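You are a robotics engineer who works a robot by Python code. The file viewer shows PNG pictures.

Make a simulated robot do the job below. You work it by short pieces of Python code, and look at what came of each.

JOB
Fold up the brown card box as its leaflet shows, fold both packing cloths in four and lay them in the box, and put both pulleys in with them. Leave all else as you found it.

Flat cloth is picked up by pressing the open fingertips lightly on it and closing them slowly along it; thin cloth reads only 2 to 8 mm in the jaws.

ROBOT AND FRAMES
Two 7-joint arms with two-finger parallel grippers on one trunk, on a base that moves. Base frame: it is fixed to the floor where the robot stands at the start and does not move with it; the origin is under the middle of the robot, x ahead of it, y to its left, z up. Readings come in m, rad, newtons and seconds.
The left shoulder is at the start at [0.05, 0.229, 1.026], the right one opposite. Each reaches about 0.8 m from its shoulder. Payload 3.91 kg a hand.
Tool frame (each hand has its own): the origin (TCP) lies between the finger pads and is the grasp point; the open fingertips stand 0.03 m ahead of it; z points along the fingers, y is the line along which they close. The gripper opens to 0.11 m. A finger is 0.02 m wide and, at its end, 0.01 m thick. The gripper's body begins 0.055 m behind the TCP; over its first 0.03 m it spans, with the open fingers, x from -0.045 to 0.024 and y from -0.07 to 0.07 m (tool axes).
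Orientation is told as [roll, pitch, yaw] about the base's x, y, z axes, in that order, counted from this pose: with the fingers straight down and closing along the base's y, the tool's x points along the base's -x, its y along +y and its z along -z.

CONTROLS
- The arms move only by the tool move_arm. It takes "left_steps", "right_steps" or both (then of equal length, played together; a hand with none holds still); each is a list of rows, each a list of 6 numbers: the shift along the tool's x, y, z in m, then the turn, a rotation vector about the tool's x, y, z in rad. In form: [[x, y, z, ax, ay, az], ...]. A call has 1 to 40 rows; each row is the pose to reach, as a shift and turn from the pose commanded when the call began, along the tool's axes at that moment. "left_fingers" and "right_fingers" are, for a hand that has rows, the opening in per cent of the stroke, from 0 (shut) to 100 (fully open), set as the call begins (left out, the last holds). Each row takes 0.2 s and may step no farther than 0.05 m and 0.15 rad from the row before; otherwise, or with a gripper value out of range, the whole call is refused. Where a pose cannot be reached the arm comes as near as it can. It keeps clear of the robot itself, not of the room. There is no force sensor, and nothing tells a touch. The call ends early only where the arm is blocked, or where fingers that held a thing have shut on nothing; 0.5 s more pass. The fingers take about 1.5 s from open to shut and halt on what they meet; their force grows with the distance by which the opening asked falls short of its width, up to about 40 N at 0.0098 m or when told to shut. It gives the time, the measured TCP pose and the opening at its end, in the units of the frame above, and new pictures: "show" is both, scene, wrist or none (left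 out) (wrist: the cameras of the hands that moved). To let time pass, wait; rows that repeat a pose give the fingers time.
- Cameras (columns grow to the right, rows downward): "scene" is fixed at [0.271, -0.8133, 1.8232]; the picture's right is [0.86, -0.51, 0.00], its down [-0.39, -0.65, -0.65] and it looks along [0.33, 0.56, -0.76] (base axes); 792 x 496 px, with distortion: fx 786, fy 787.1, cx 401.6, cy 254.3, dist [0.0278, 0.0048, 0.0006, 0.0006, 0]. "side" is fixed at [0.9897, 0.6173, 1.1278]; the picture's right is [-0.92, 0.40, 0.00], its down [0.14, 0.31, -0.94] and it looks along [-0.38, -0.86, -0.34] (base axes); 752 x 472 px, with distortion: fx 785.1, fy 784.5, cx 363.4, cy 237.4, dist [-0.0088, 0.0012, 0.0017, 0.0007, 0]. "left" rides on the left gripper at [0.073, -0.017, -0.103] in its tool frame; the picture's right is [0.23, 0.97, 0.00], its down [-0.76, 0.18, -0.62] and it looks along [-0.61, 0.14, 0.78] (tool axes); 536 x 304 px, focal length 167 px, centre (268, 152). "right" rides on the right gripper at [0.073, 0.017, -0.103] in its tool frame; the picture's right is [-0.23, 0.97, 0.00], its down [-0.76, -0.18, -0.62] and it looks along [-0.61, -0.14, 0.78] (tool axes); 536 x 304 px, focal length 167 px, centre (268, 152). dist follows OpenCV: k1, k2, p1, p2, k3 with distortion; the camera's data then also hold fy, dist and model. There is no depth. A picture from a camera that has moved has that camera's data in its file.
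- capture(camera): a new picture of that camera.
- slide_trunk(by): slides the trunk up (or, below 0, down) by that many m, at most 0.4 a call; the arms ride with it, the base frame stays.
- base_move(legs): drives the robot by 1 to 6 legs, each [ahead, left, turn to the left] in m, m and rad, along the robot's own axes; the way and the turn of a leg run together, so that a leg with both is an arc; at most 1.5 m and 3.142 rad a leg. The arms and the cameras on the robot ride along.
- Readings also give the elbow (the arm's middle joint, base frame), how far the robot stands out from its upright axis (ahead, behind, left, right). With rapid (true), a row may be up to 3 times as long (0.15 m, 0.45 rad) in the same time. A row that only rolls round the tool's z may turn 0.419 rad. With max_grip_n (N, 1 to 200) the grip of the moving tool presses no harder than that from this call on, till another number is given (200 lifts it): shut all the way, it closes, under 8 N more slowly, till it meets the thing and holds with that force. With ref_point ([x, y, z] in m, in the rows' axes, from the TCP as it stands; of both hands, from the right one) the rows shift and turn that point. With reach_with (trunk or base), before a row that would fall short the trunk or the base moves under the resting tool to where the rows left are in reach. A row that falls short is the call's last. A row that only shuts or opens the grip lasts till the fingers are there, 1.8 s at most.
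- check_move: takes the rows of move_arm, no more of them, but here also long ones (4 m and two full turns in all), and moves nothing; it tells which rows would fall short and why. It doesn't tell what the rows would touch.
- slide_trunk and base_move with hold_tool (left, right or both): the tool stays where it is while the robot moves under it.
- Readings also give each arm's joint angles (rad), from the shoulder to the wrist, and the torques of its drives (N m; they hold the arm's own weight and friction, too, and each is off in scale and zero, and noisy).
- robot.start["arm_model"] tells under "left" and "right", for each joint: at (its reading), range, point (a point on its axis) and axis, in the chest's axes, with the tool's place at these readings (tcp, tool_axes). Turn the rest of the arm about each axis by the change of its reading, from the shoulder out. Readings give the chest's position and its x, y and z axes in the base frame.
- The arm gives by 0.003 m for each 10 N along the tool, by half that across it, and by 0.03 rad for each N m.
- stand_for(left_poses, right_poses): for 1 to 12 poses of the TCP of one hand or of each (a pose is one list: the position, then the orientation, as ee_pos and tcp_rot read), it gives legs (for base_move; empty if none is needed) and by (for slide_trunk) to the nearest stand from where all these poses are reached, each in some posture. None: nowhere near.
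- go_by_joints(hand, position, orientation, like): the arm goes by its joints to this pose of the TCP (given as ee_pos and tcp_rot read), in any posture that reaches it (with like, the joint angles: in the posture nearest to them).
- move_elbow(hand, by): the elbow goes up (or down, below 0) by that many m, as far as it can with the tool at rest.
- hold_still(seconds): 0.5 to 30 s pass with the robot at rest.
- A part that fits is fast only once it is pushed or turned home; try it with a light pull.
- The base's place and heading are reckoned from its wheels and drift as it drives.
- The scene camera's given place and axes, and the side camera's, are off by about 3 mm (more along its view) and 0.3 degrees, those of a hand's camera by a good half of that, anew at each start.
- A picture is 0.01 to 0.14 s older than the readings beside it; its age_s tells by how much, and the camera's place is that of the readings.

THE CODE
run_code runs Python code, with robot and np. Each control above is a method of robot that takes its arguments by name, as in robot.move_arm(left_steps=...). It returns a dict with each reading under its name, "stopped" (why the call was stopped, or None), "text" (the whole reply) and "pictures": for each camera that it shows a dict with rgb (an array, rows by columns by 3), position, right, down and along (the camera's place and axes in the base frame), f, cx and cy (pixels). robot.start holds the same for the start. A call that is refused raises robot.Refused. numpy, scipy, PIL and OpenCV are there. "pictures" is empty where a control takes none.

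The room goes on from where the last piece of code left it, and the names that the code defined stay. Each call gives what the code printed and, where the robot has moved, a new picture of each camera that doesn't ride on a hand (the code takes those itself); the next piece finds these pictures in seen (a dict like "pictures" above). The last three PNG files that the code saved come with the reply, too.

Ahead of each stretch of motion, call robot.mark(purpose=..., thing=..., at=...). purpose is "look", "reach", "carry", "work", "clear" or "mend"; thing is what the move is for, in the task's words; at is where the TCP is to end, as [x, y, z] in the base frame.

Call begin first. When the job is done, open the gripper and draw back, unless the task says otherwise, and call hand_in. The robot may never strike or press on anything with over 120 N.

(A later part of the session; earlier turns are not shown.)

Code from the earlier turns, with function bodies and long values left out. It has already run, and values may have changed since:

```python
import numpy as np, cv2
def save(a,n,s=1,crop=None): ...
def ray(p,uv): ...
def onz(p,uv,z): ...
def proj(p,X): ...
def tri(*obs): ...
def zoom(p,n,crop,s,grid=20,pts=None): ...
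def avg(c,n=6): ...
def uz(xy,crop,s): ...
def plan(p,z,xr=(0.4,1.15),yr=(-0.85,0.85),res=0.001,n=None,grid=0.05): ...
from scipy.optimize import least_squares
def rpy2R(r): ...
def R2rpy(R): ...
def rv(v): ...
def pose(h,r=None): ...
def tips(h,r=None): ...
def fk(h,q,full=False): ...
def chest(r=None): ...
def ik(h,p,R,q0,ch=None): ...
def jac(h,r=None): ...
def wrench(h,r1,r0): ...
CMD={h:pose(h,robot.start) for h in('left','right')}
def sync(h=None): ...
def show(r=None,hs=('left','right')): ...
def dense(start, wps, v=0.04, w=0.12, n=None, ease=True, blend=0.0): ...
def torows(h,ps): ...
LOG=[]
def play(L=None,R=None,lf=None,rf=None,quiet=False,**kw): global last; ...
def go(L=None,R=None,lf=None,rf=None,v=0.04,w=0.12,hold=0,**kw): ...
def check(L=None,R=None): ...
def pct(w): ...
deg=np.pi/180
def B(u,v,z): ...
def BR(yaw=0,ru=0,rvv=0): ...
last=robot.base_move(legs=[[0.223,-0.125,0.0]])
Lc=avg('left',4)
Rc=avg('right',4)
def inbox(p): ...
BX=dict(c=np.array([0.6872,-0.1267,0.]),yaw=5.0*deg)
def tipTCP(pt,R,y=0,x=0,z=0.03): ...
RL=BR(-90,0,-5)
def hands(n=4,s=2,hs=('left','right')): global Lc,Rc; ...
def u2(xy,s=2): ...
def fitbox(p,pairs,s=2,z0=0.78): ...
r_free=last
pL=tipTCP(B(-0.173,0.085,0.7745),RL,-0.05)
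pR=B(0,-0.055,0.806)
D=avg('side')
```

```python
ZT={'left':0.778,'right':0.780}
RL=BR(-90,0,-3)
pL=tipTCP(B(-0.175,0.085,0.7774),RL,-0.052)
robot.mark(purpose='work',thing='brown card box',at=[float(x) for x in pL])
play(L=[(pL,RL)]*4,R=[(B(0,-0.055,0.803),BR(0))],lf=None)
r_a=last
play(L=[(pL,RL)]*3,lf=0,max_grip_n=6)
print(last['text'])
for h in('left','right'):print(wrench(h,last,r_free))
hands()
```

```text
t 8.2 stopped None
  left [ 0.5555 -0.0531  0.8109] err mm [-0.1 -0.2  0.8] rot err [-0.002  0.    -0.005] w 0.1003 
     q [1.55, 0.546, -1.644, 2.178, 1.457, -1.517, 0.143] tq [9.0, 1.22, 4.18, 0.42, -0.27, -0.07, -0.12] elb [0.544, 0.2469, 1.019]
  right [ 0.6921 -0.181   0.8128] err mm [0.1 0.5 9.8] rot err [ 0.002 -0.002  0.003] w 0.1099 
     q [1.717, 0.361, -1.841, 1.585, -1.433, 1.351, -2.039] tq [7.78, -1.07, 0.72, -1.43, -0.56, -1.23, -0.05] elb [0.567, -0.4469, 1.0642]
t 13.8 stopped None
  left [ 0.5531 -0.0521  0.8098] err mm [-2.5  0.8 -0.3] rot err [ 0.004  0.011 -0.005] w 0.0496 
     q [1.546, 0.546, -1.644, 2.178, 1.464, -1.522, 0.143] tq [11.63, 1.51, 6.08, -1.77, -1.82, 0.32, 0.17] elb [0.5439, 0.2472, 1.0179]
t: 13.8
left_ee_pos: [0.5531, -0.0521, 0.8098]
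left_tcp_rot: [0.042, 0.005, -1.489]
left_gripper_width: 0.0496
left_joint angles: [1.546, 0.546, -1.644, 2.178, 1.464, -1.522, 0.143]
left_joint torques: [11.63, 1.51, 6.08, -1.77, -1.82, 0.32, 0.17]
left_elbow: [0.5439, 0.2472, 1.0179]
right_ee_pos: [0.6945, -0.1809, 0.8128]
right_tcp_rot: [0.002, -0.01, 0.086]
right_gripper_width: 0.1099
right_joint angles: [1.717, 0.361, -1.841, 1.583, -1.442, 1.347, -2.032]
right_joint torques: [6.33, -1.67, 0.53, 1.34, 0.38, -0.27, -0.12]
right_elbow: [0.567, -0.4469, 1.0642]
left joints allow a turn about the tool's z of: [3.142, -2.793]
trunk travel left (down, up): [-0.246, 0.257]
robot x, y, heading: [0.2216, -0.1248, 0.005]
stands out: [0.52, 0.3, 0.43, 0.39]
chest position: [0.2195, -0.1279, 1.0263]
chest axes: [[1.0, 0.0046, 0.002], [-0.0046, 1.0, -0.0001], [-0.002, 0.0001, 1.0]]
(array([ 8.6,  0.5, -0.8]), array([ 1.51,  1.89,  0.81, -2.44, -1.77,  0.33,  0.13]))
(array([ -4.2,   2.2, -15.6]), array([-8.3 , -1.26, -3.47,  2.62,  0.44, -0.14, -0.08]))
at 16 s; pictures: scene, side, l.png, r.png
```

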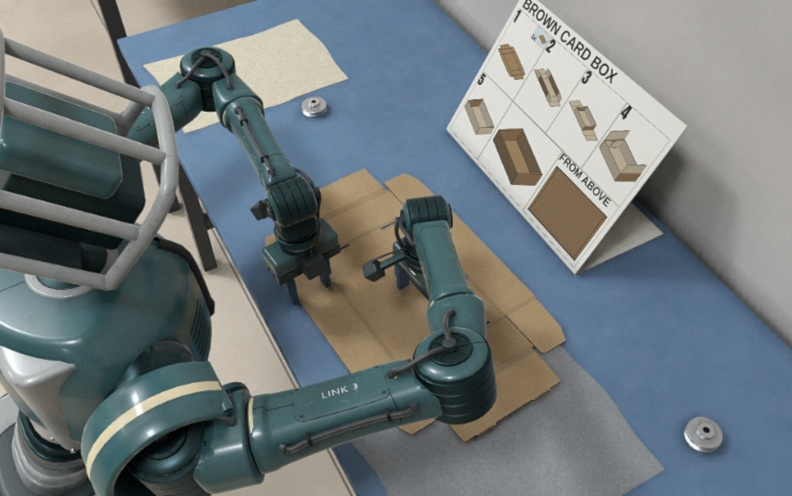

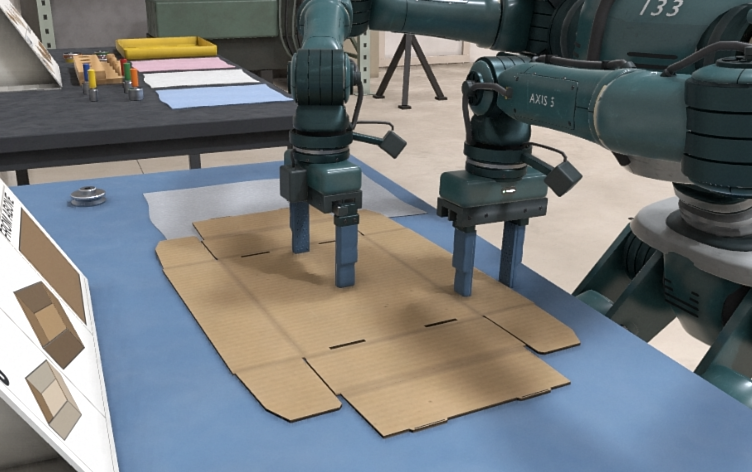

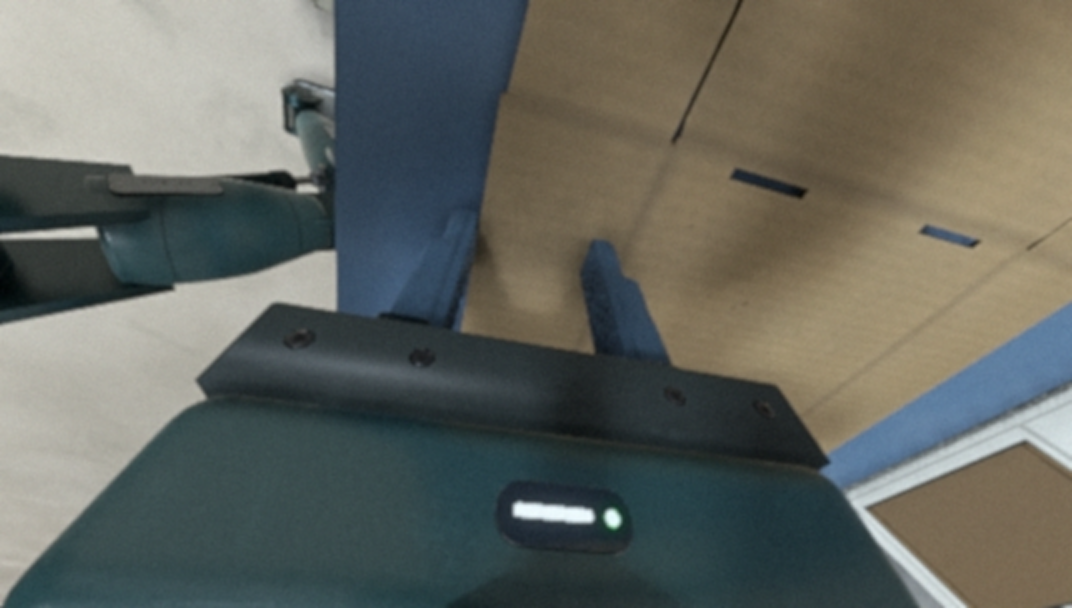

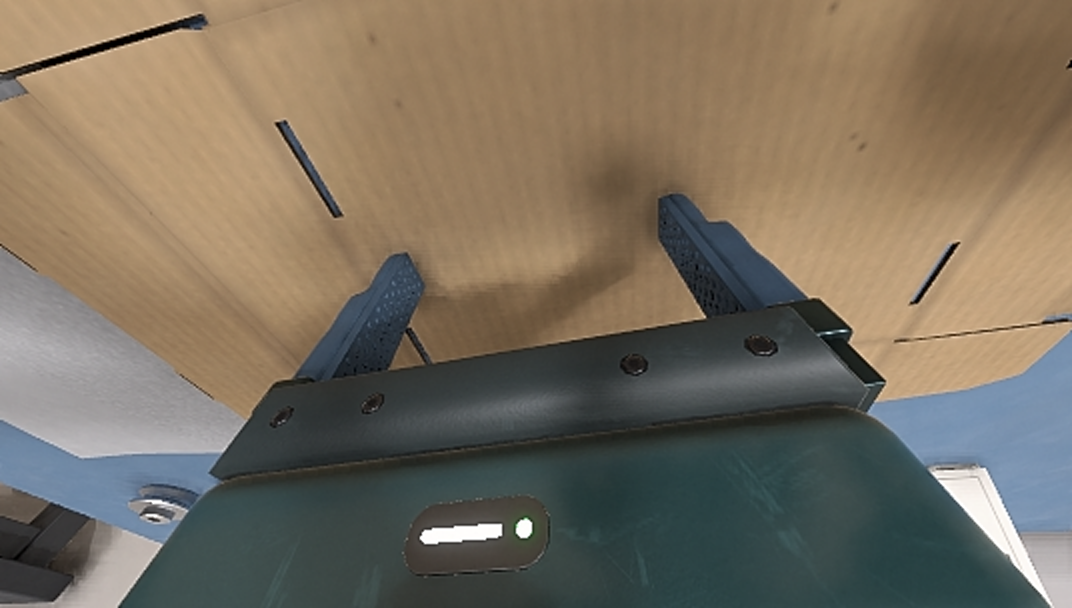

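```python
x=fitbox(Lc,[((-.07,.133),(733,175)),((-.034,.133),(805,192)),((.034,.133),(921,230)),((.07,.133),(977,244)),((-.0985,.136),(676,141)),((.099,.136),(1030,247)),((-.1657,.137),(502,94))])
BX=dict(c=np.array([x[0]-0.0015,x[1],0.]),yaw=x[3])
H=0.069
p0=CMD['left'][0].copy();eu=rv([0,0,BX['yaw']])@[1,0,0];ez=np.array([0,0,1.])
arc=lambda ph:p0+eu*H*(1-np.cos(ph*deg))+ez*H*np.sin(ph*deg)
robot.mark(purpose='work',thing='brown card box',at=[float(x) for x in arc(40)])
pr,Rr=CMD['right']
play(L=[(arc(a),RL) for a in(2,6,12,19,26,33,40)],R=[(pr-[0,0,0.002],Rr)],max_grip_n=4.5)
for h in('left','right'):print(wrench(h,last,r_free))
hands(hs=['left'])
```

```text
[ 0.6976 -0.1271  0.7777] yaw 3.21 res [-0.2 -1.5 -0.1  0.4  1.3 -1.5  1.  -0.6 -0.9  2.6 -1.5  1.3  0.4 -0.8]
t 18.7 stopped None
  left [ 0.5721 -0.0519  0.8544] err mm [ 0.4  0.1 -0. ] rot err [ 0.002 -0.     0.002] w 0.0337 
     q [1.62, 0.548, -1.56, 2.126, 1.574, -1.585, 0.091] tq [10.32, 0.61, 5.39, 0.28, -0.06, 0.03, -0.06] elb [0.5438, 0.2469, 1.04]
  right [ 0.6946 -0.1809  0.8128] err mm [ 2.6  0.6 11.8] rot err [ 0.003 -0.012 -0.003] w 0.1099 
     q [1.717, 0.361, -1.841, 1.583, -1.442, 1.347, -2.03] tq [4.36, -1.81, -0.59, 1.43, 0.36, -0.33, -0.18] elb [0.567, -0.4469, 1.0642]
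(array([1.1, 1.7, 0.5]), array([ 0.2 ,  0.99,  0.12, -0.39, -0.01,  0.04, -0.1 ]))
(array([ -3.8,   2.6, -20.2]), array([-10.27,  -1.4 ,  -4.59,   2.71,   0.42,  -0.2 ,  -0.14]))
at 20 s; pictures: scene, side, l.png
```

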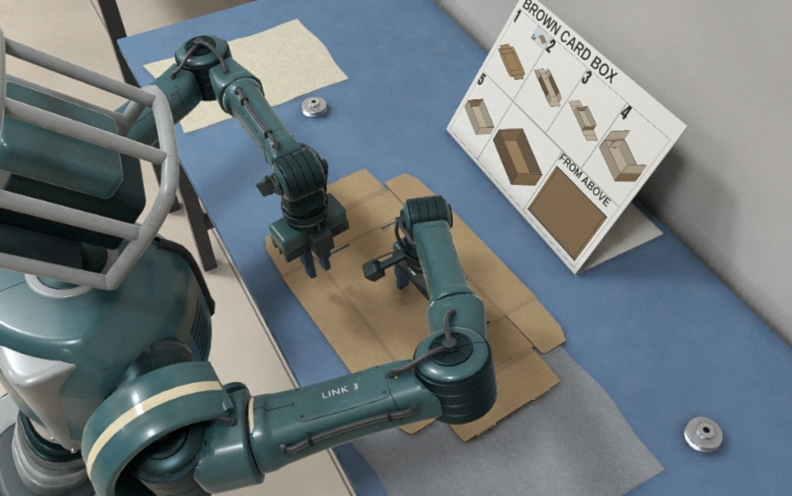

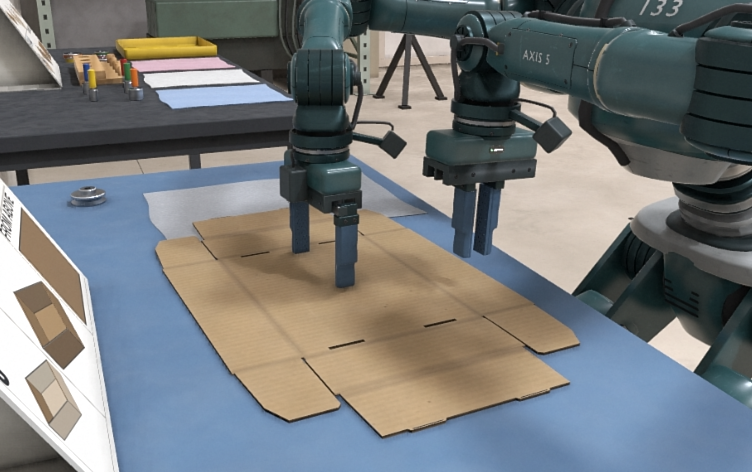

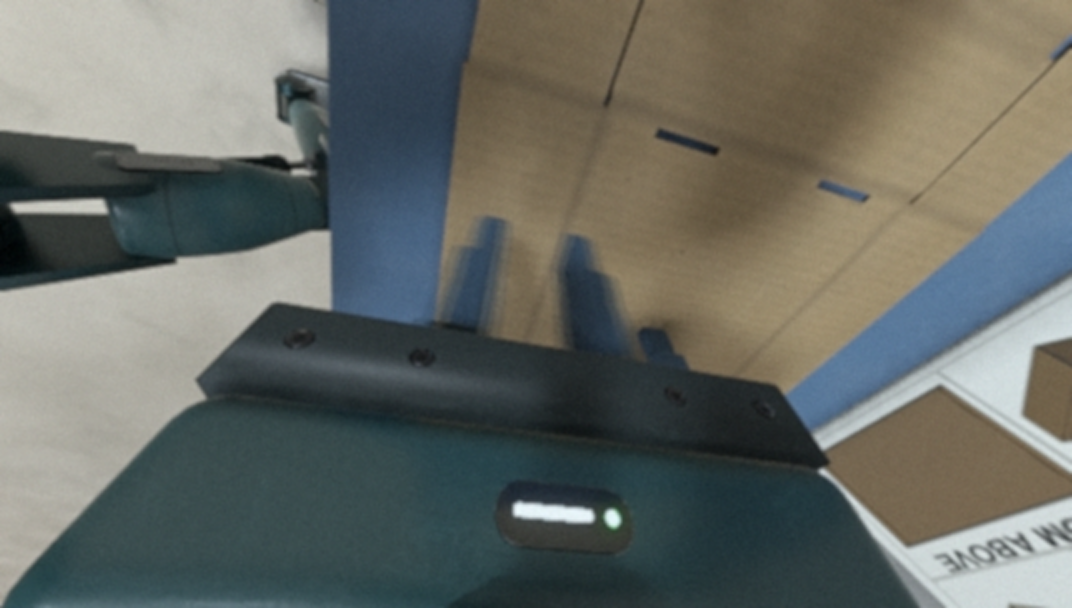

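```python
def toB(X): return rv([0,0,BX['yaw']]).T@(np.array(X)-BX['c'])
p,R=pose('left',LOG[-2]); print('pad at contact',toB(p+R@[0,-0.0248,0.03]))
ue=toB(p+R@[0,-0.0248,0.03])[0]
RL=BR(-90,0,-2.5)
def Lpad(u,v,z,R,w=0.1,s=-1): return (tipTCP(B(u,v,z),R,s*w/2),R)
robot.mark(purpose='mend',thing='brown card box',at=[float(x) for x in Lpad(ue,0.07,0.778,RL)[0]])
pr,Rr=CMD['right']
go(L=[Lpad(ue-0.008,0.07,0.80,RL)],R=[(pr-[0,0,0.005],Rr)],lf=pct(0.1),v=0.015,hold=2,max_grip_n=200)
r_f=last
go(L=[Lpad(ue-0.005,0.07,0.7775,RL),Lpad(ue+0.004,0.07,0.7775,RL)],v=0.006)
print(wrench('left',last,r_f),wrench('right',last,r_free));show()
p,R=pose('left');print('pad',toB(p+R@[0,-last['left_gripper_width']/2,0.03]))
hands(hs=['left'])
D=avg('side');zoom(D,'a.png',(400,240,600,370),6,10)
```

```text
pad at contact [-0.16208585  0.08246207  0.77878555]
t 21.6 stopped None
  left [ 0.5707 -0.0632  0.8316] err mm [-0.2  0.8 -0.6] rot err [ 0.001 -0.005 -0.   ] w 0.0973 
     q [1.574, 0.51, -1.593, 2.108, 1.515, -1.555, 0.08] tq [10.98, 0.8, 5.77, 0.89, 0.08, -0.09, -0.02] elb [0.55, 0.2361, 1.027]
  right [ 0.6946 -0.1808  0.8127] err mm [ 2.6  0.7 16.7] rot err [ 0.003 -0.012 -0.003] w 0.1099 
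     q [1.716, 0.361, -1.841, 1.581, -1.443, 1.347, -2.032] tq [0.99, -2.06, -2.12, 1.58, 0.28, -0.82, -0.15] elb [0.567, -0.4469, 1.0642]
t 23.3 stopped None
  left [ 0.5801 -0.0636  0.8099] err mm [-2.8 -0.2  0.2] rot err [ 0.002  0.009 -0.002] w 0.1006 
     q [1.539, 0.504, -1.635, 2.059, 1.477, -1.517, 0.038] tq [11.44, 0.8, 6.15, -1.7, -1.52, 0.08, 0.0] elb [0.5499, 0.2349, 1.017]
(array([ 8.2, -3.4, -4.1]), array([ 0.46,  0.  ,  0.38, -2.59, -1.6 ,  0.17,  0.02])) (array([ -3.9,   3.6, -27.1]), array([-13.72,  -1.33,  -5.87,   3.37,   0.49,  -0.73,  -0.15]))
t 23.3 stopped None
  left [ 0.5801 -0.0636  0.8099] err mm [-2.8 -0.2  0.2] rot err [ 0.002  0.009 -0.002] w 0.1006 
     q [1.539, 0.504, -1.635, 2.059, 1.477, -1.517, 0.038] tq [11.44, 0.8, 6.15, -1.7, -1.52, 0.08, 0.0] elb [0.5499, 0.2349, 1.017]
  right [ 0.6946 -0.1808  0.8127] err mm [ 2.6  0.7 16.7] rot err [ 0.003 -0.014 -0.003] w 0.1099 
     q [1.714, 0.36, -1.841, 1.581, -1.445, 1.344, -2.032] tq [0.91, -1.74, -1.87, 2.09, 0.43, -0.86, -0.19] elb [0.567, -0.4469, 1.0642]
pad [-0.16147665  0.07009242  0.7781583 ]
at 23 s; pictures: scene, side, l.png, a.png
```

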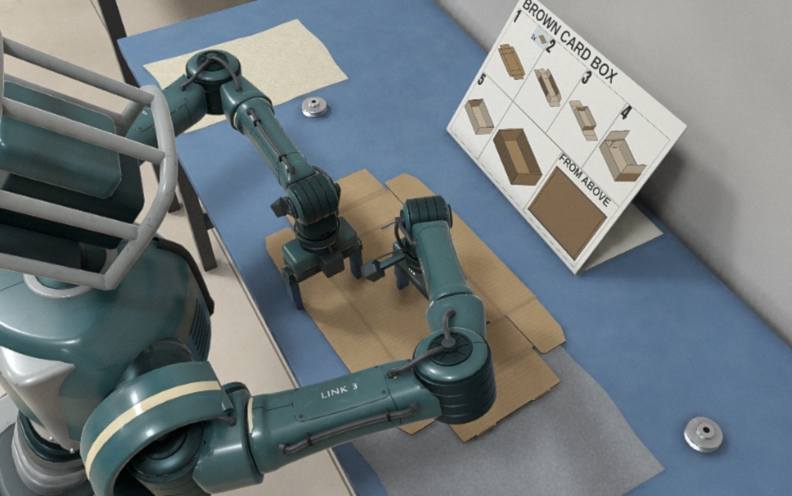

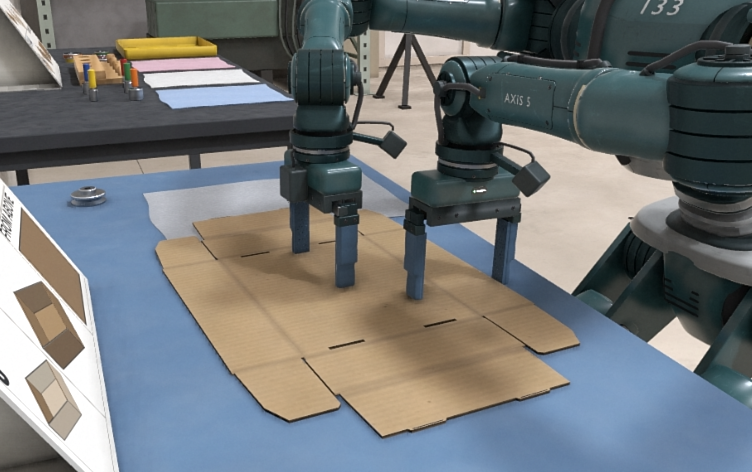

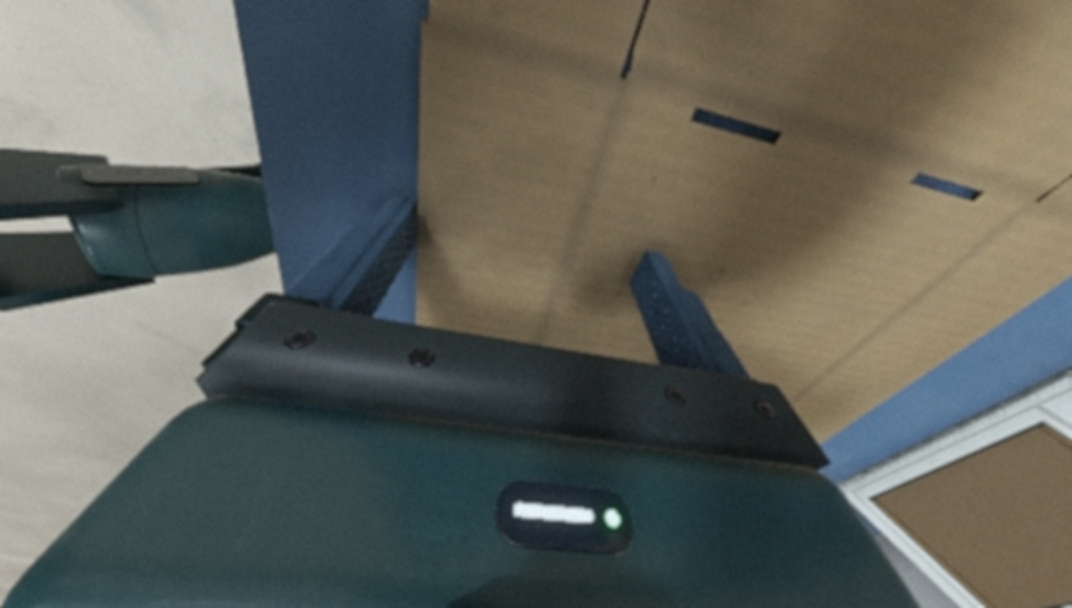

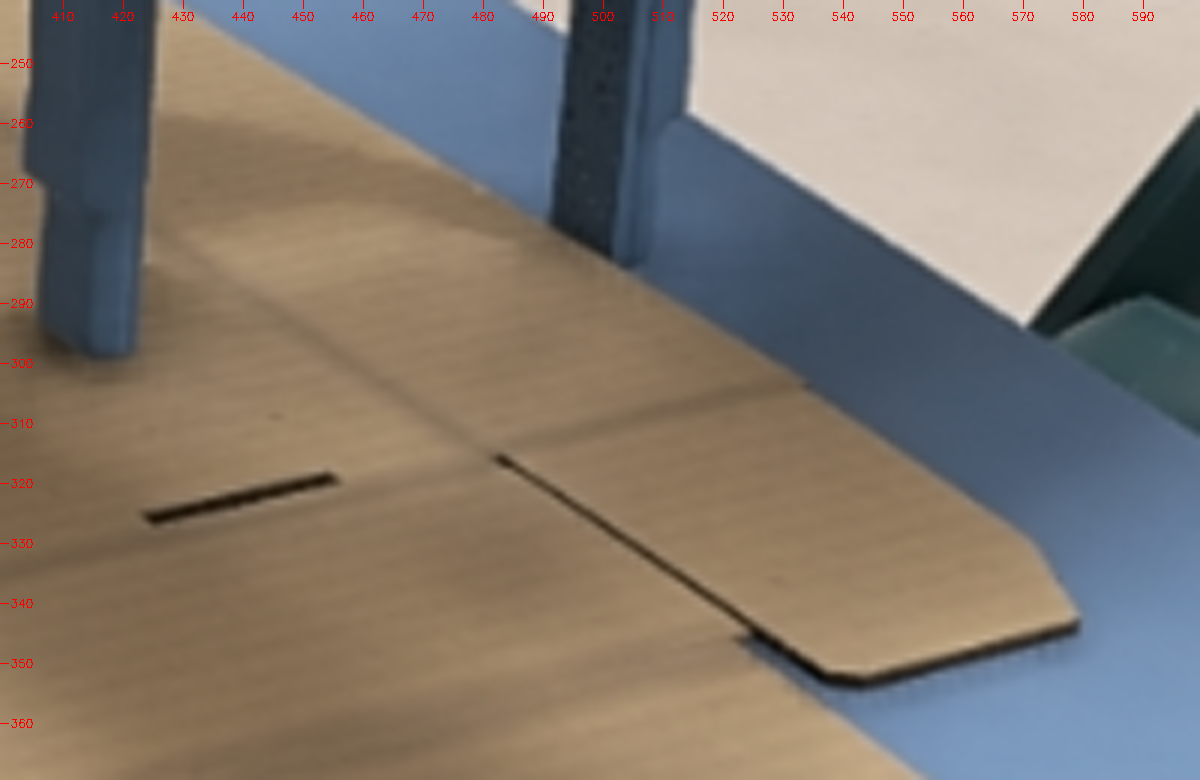

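```python
uc=ue+H
def arcL(ph,pre,R=None,v=0.07):
    r=H-pre
    return Lpad(uc-r*np.cos(ph*deg),v,0.7776+H*np.sin(ph*deg),RL if R is None else R)
robot.mark(purpose='work',thing='brown card box',at=[float(x) for x in arcL(7,0.006)[0]])
play(L=[arcL(0,0.006),arcL(2,0.006),arcL(5,0.006),arcL(7,0.006)])
print(wrench('left',last,r_f))
p,R=pose('left');print('pad',toB(p+R@[0,-last['left_gripper_width']/2,0.03]))
hands(hs=['left'])
D=avg('side');zoom(D,'a.png',(400,240,600,370),6,10)
```

```text
t 24.3 stopped None
  left [ 0.5813 -0.0635  0.816 ] err mm [-4.1 -0.3 -2.2] rot err [ 0.003  0.011 -0.005] w 0.1006 
     q [1.55, 0.504, -1.623, 2.054, 1.496, -1.529, 0.03] tq [13.36, 1.77, 7.48, -2.02, -1.98, 0.01, 0.07] elb [0.55, 0.2349, 1.0199]
(array([ 9.9, -1.6,  1.1]), array([ 2.38,  0.97,  1.71, -2.91, -2.06,  0.1 ,  0.09]))
pad [-0.16033525  0.07033614  0.78435699]
at 24 s; pictures: scene, side, l.png, a.png
```

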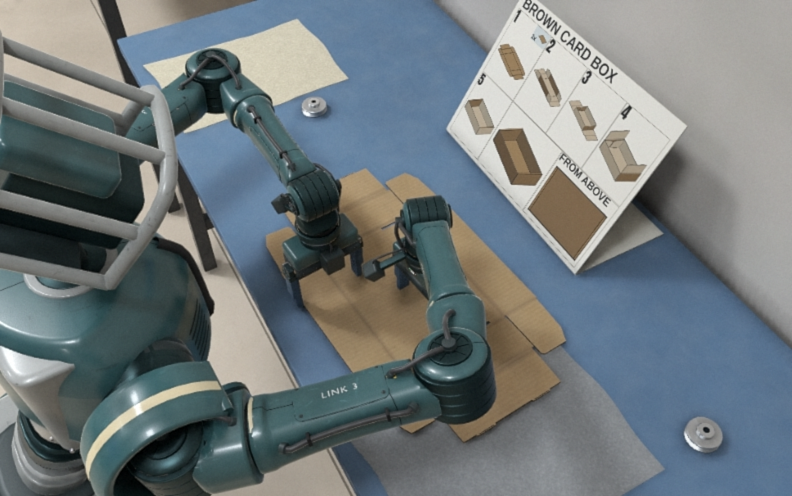

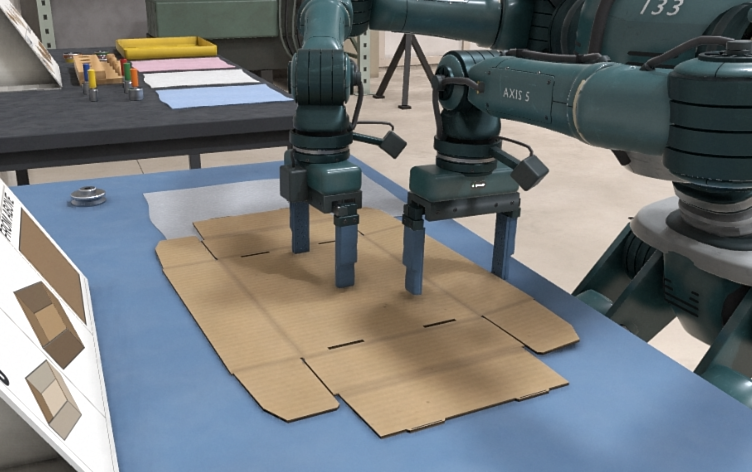

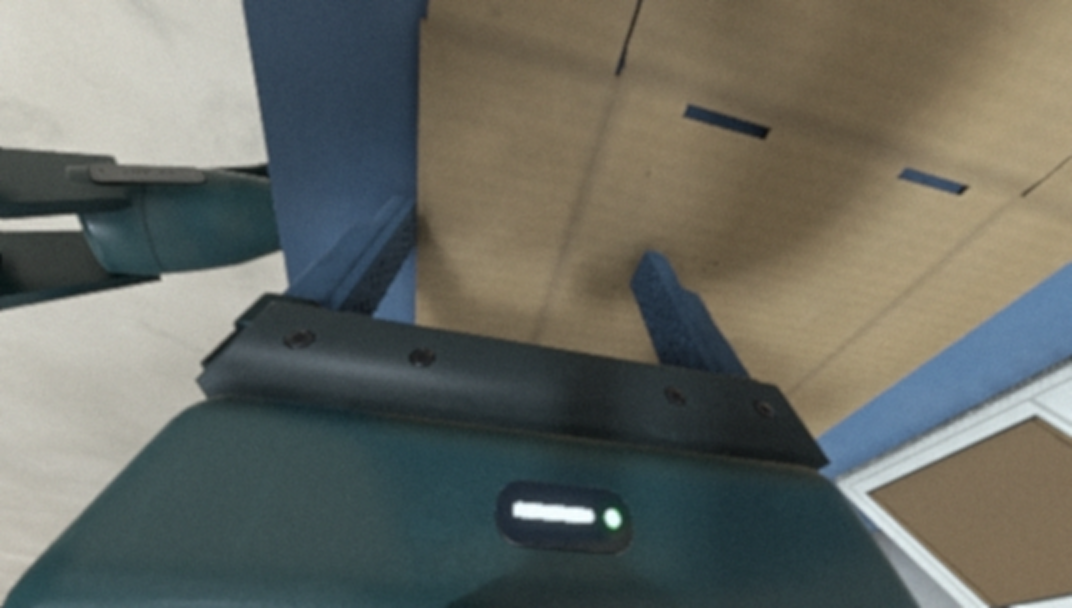

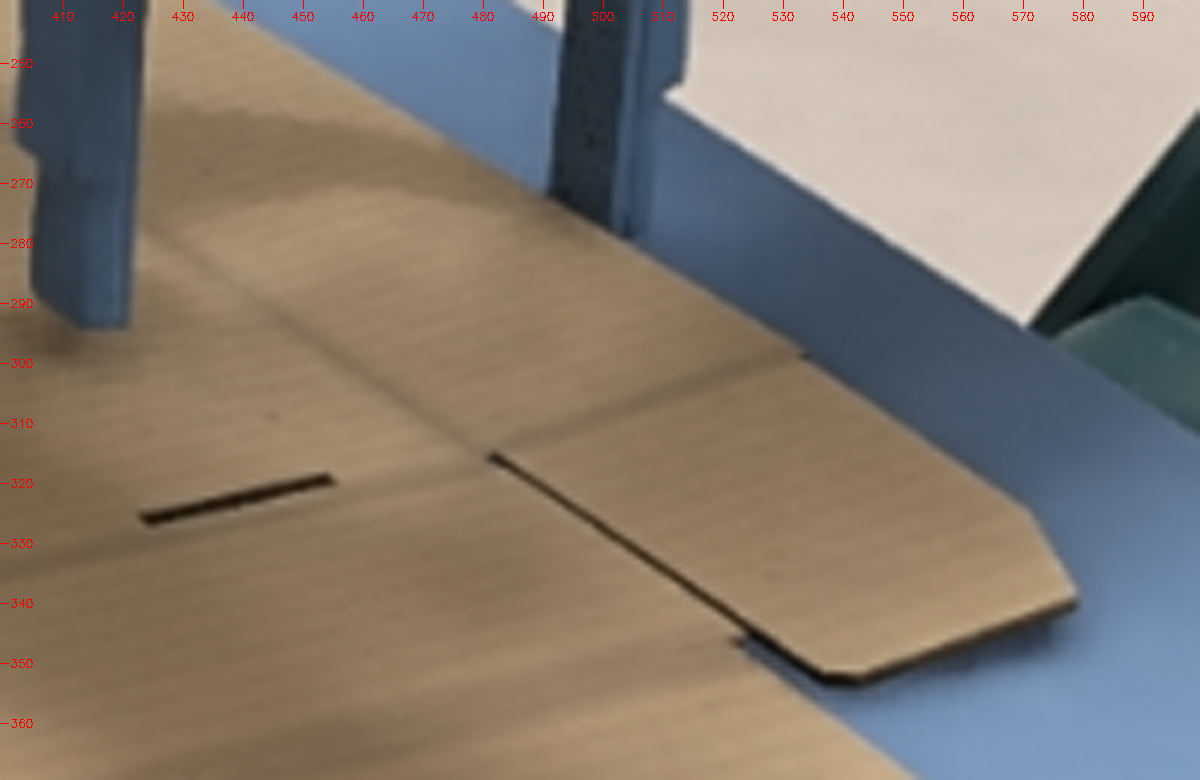

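```python
robot.mark(purpose='work',thing='brown card box',at=[float(x) for x in arcL(55,0.006)[0]])
play(L=[arcL(a,0.0065) for a in(11,16,22,28,35,42,49,55)])
print(wrench('left',last,r_f))
p,R=pose('left');print('pad',toB(p+R@[0,-last['left_gripper_width']/2,0.03]))
hands(hs=['left'])
D=avg('side');zoom(D,'a.png',(330,170,600,370),5,10)
```

```text
t 26.3 stopped None
  left [ 0.6116 -0.0614  0.8662] err mm [-0.4  0.3 -0.1] rot err [ 0.002 -0.003  0.002] w 0.0995 
     q [1.628, 0.499, -1.541, 1.958, 1.593, -1.604, -0.059] tq [11.6, 0.59, 5.69, 0.53, 0.06, -0.08, -0.06] elb [0.5512, 0.233, 1.0441]
(array([ 0.8, -0.4,  0.5]), array([ 0.62, -0.21, -0.08, -0.36, -0.02,  0.01, -0.04]))
pad [-0.12896936  0.07033092  0.8338958 ]
at 26 s; pictures: scene, side, l.png, a.png
```

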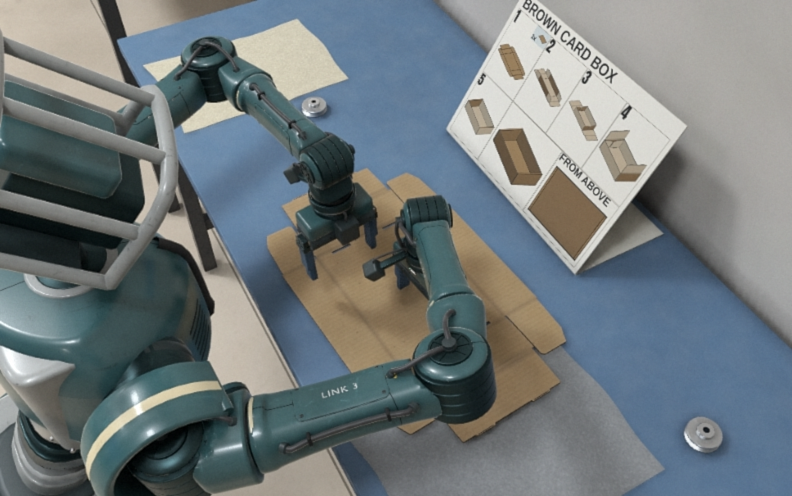

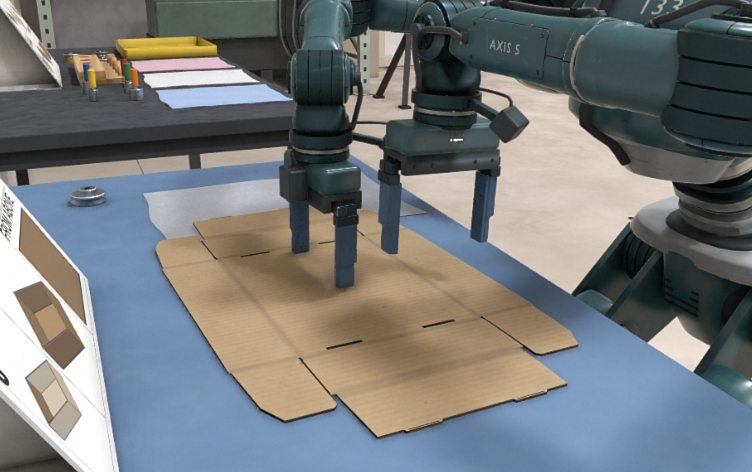

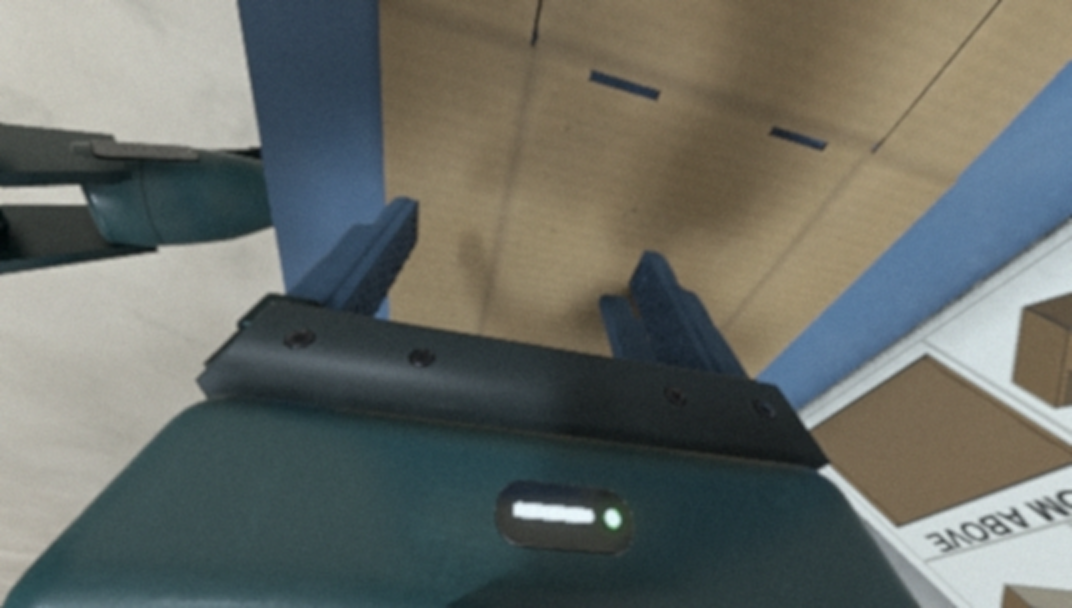

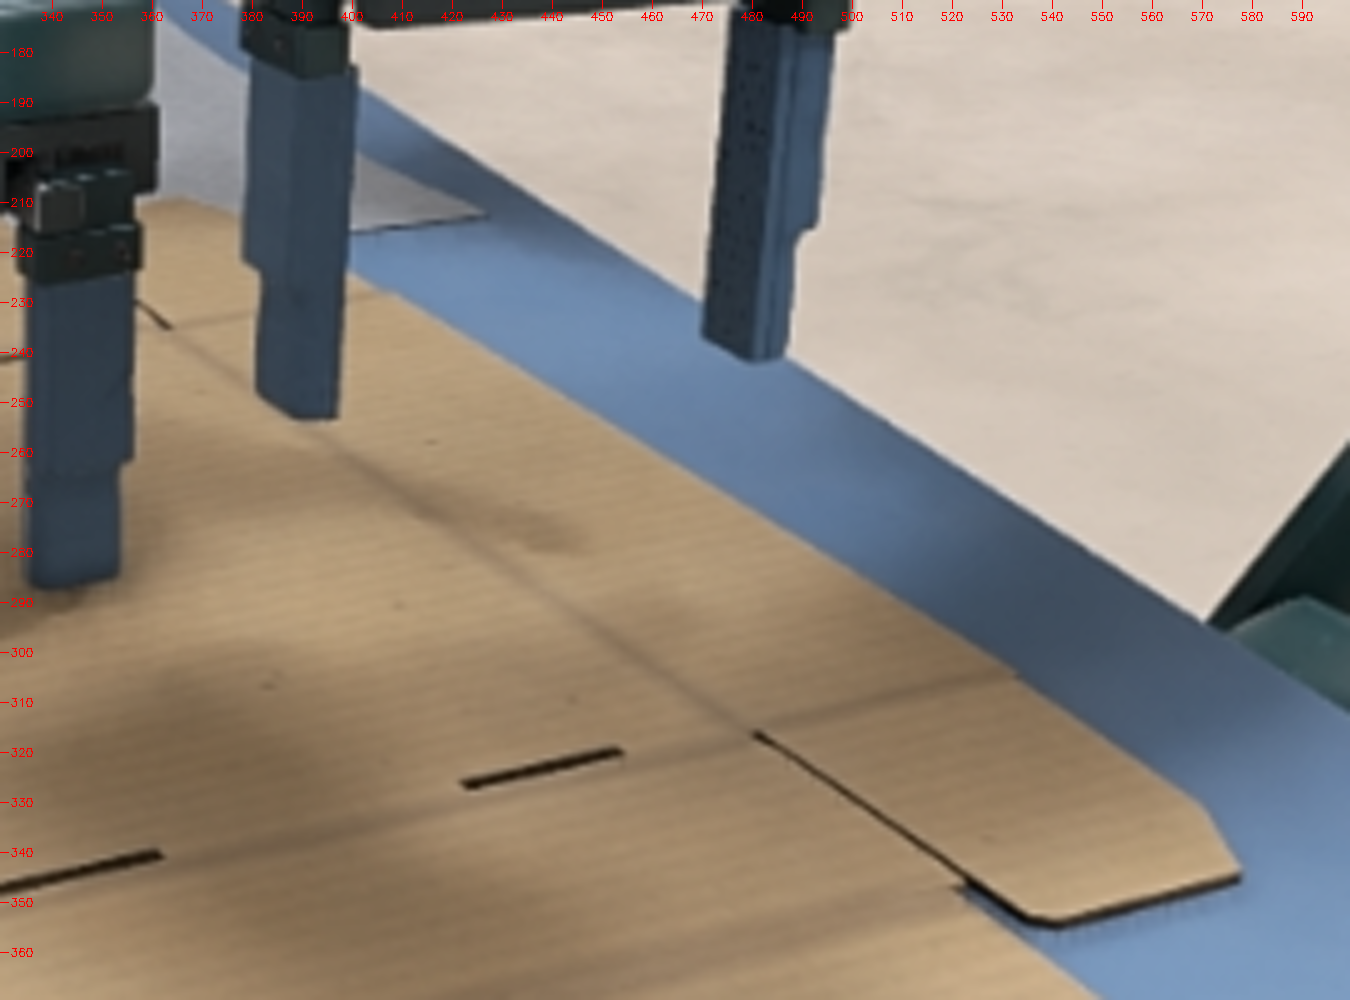

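```python
x=fitbox(Lc,[((-.07,.133),(591,76)),((-.034,.133),(659,94)),((.034,.133),(771,132)),((.07,.133),(826,146)),((-.0985,.136),(534,44)),((.099,.136),(874,152))])
Rc2=avg('right',3)
save(np.vstack([Rc['rgb'],Rc2['rgb']]),'a.png',2)
print(toB(pose('right')[0]))
RL=BR(-90,0,-3.4)
def arcL(ph,pre,R=None,v=0.05,w=0.09):
    r=H-pre
    return Lpad(uc-r*np.cos(ph*deg),v,0.7776+r*np.sin(ph*deg),RL if R is None else R,w)
check([arcL(a,0.01) for a in(0,30,60,90,120)])
```

```text
[ 0.698  -0.126   0.7783] yaw 2.31 res [-0.3 -1.5 -0.3  0.1  0.9 -1.2  0.5  0.2  0.   1.5 -0.9  0.9]
[-0.00400655 -0.05363662  0.8128    ]
every row is in reach
at 26 s; pictures: scene, side, a.png
```

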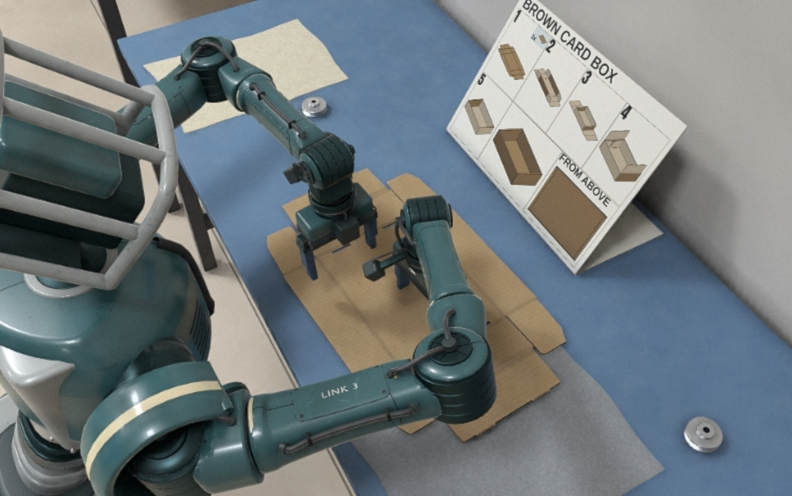

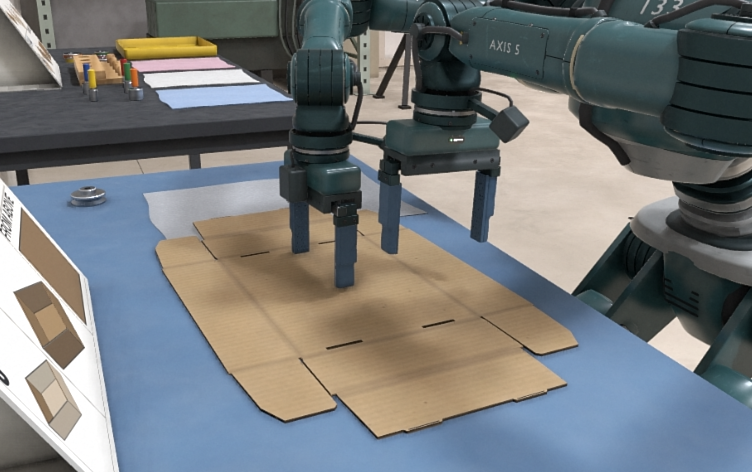

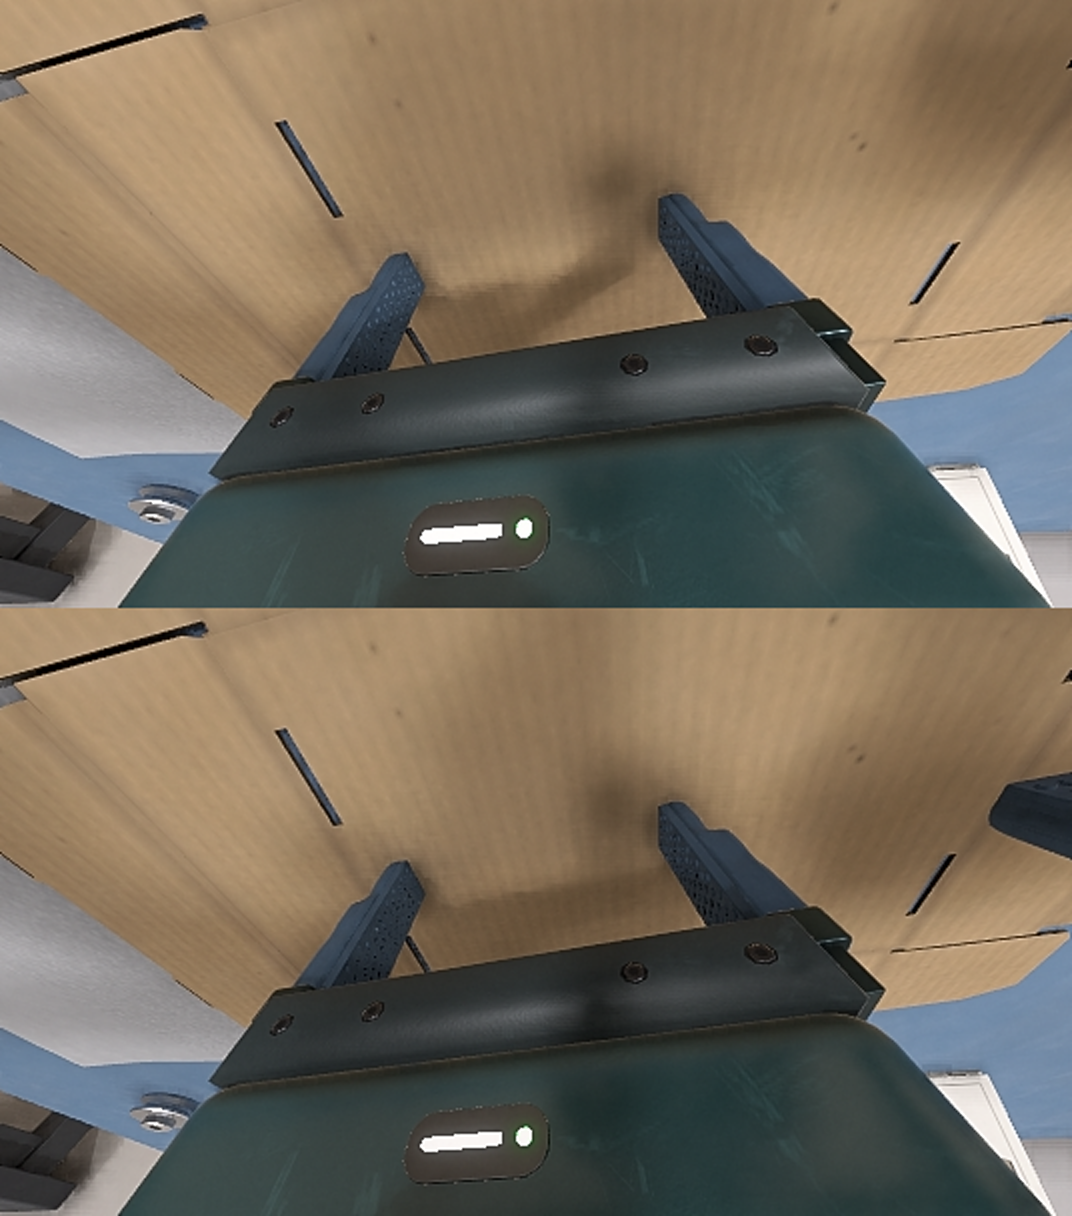

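```python
P0=B(-0.1622,0.04,0)
BX['yaw']=2.5*deg; BX['c']=P0-rv([0,0,BX['yaw']])@np.array([-0.1657,0.04,0]); print(BX)
ue=-0.1657;uc=ue+H
RL=BR(-90,0,-3.3)
def arcL(ph,pre,R=None,v=0.04,w=0.1):
    r=H-pre
    return Lpad(uc-r*np.cos(ph*deg),v,0.7772+r*np.sin(ph*deg),RL if R is None else R,w)
check([arcL(a,0.01) for a in(0,20,40,55)])
robot.mark(purpose='mend',thing='brown card box',at=[float(x) for x in arcL(55,0.01)[0]])
pr,Rr=CMD['right']
go(L=[Lpad(ue-0.008,0.04,0.795,RL),Lpad(ue-0.005,0.04,0.7772,RL)],R=[(pr-[0,0,0.0035],rv([-0.015,0,0])@Rr)],v=0.018)
print(wrench('right',last,r_free))
if not last['stopped']:
    play(L=[arcL(0,0.002),arcL(0,0.009),arcL(3,0.010),arcL(14,0.010),arcL(28,0.010),arcL(42,0.010),arcL(52,0.010)])
    print(wrench('left',last,r_f))
    p,R=pose('left');print('pad',toB(p+R@[0,-last['left_gripper_width']/2,0.03]))
hands(hs=['left'])
D=avg('side');zoom(D,'a.png',(330,170,600,370),5,10)
```

```text
{'c': array([ 0.69919836, -0.12900306,  0.        ]), 'yaw': 0.04363323129985824}
every row is in reach
t 27.7 stopped None
  left [ 0.574  -0.0944  0.8112] err mm [-1.1 -0.   1.2] rot err [0.002 0.002 0.002] w 0.0995 
     q [1.545, 0.4, -1.641, 2.03, 1.461, -1.517, 0.105] tq [10.79, -0.54, 5.04, 1.16, -0.15, 0.0, -0.07] elb [0.5631, 0.205, 1.0189]
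  right [ 0.6951 -0.1809  0.8128] err mm [ 3.1  0.6 20.3] rot err [ 0.016 -0.014 -0.007] w 0.1095 
     q [1.71, 0.358, -1.843, 1.578, -1.447, 1.344, -2.03] tq [-2.63, -2.47, -3.62, 1.99, 0.24, -0.64, -0.22] elb [0.5671, -0.4461, 1.065]
(array([ -2.7,   5.2, -35.4]), array([-17.26,  -2.06,  -7.62,   3.27,   0.3 ,  -0.51,  -0.18]))
t 29.6 stopped None
  left [ 0.6118 -0.0925  0.857 ] err mm [-0.9  0.2  0.5] rot err [ 0.002 -0.     0.002] w 0.0995 
     q [1.613, 0.4, -1.56, 1.908, 1.56, -1.583, -0.023] tq [11.75, -0.08, 5.78, -0.16, -0.07, -0.02, -0.04] elb [0.563, 0.205, 1.041]
(array([ 2.6, -2.5, -0.3]), array([ 0.77, -0.88,  0.01, -1.05, -0.15,  0.07, -0.02]))
pad [-0.13365028  0.04024257  0.82416663]
at 30 s; pictures: scene, side, l.png, a.png
```

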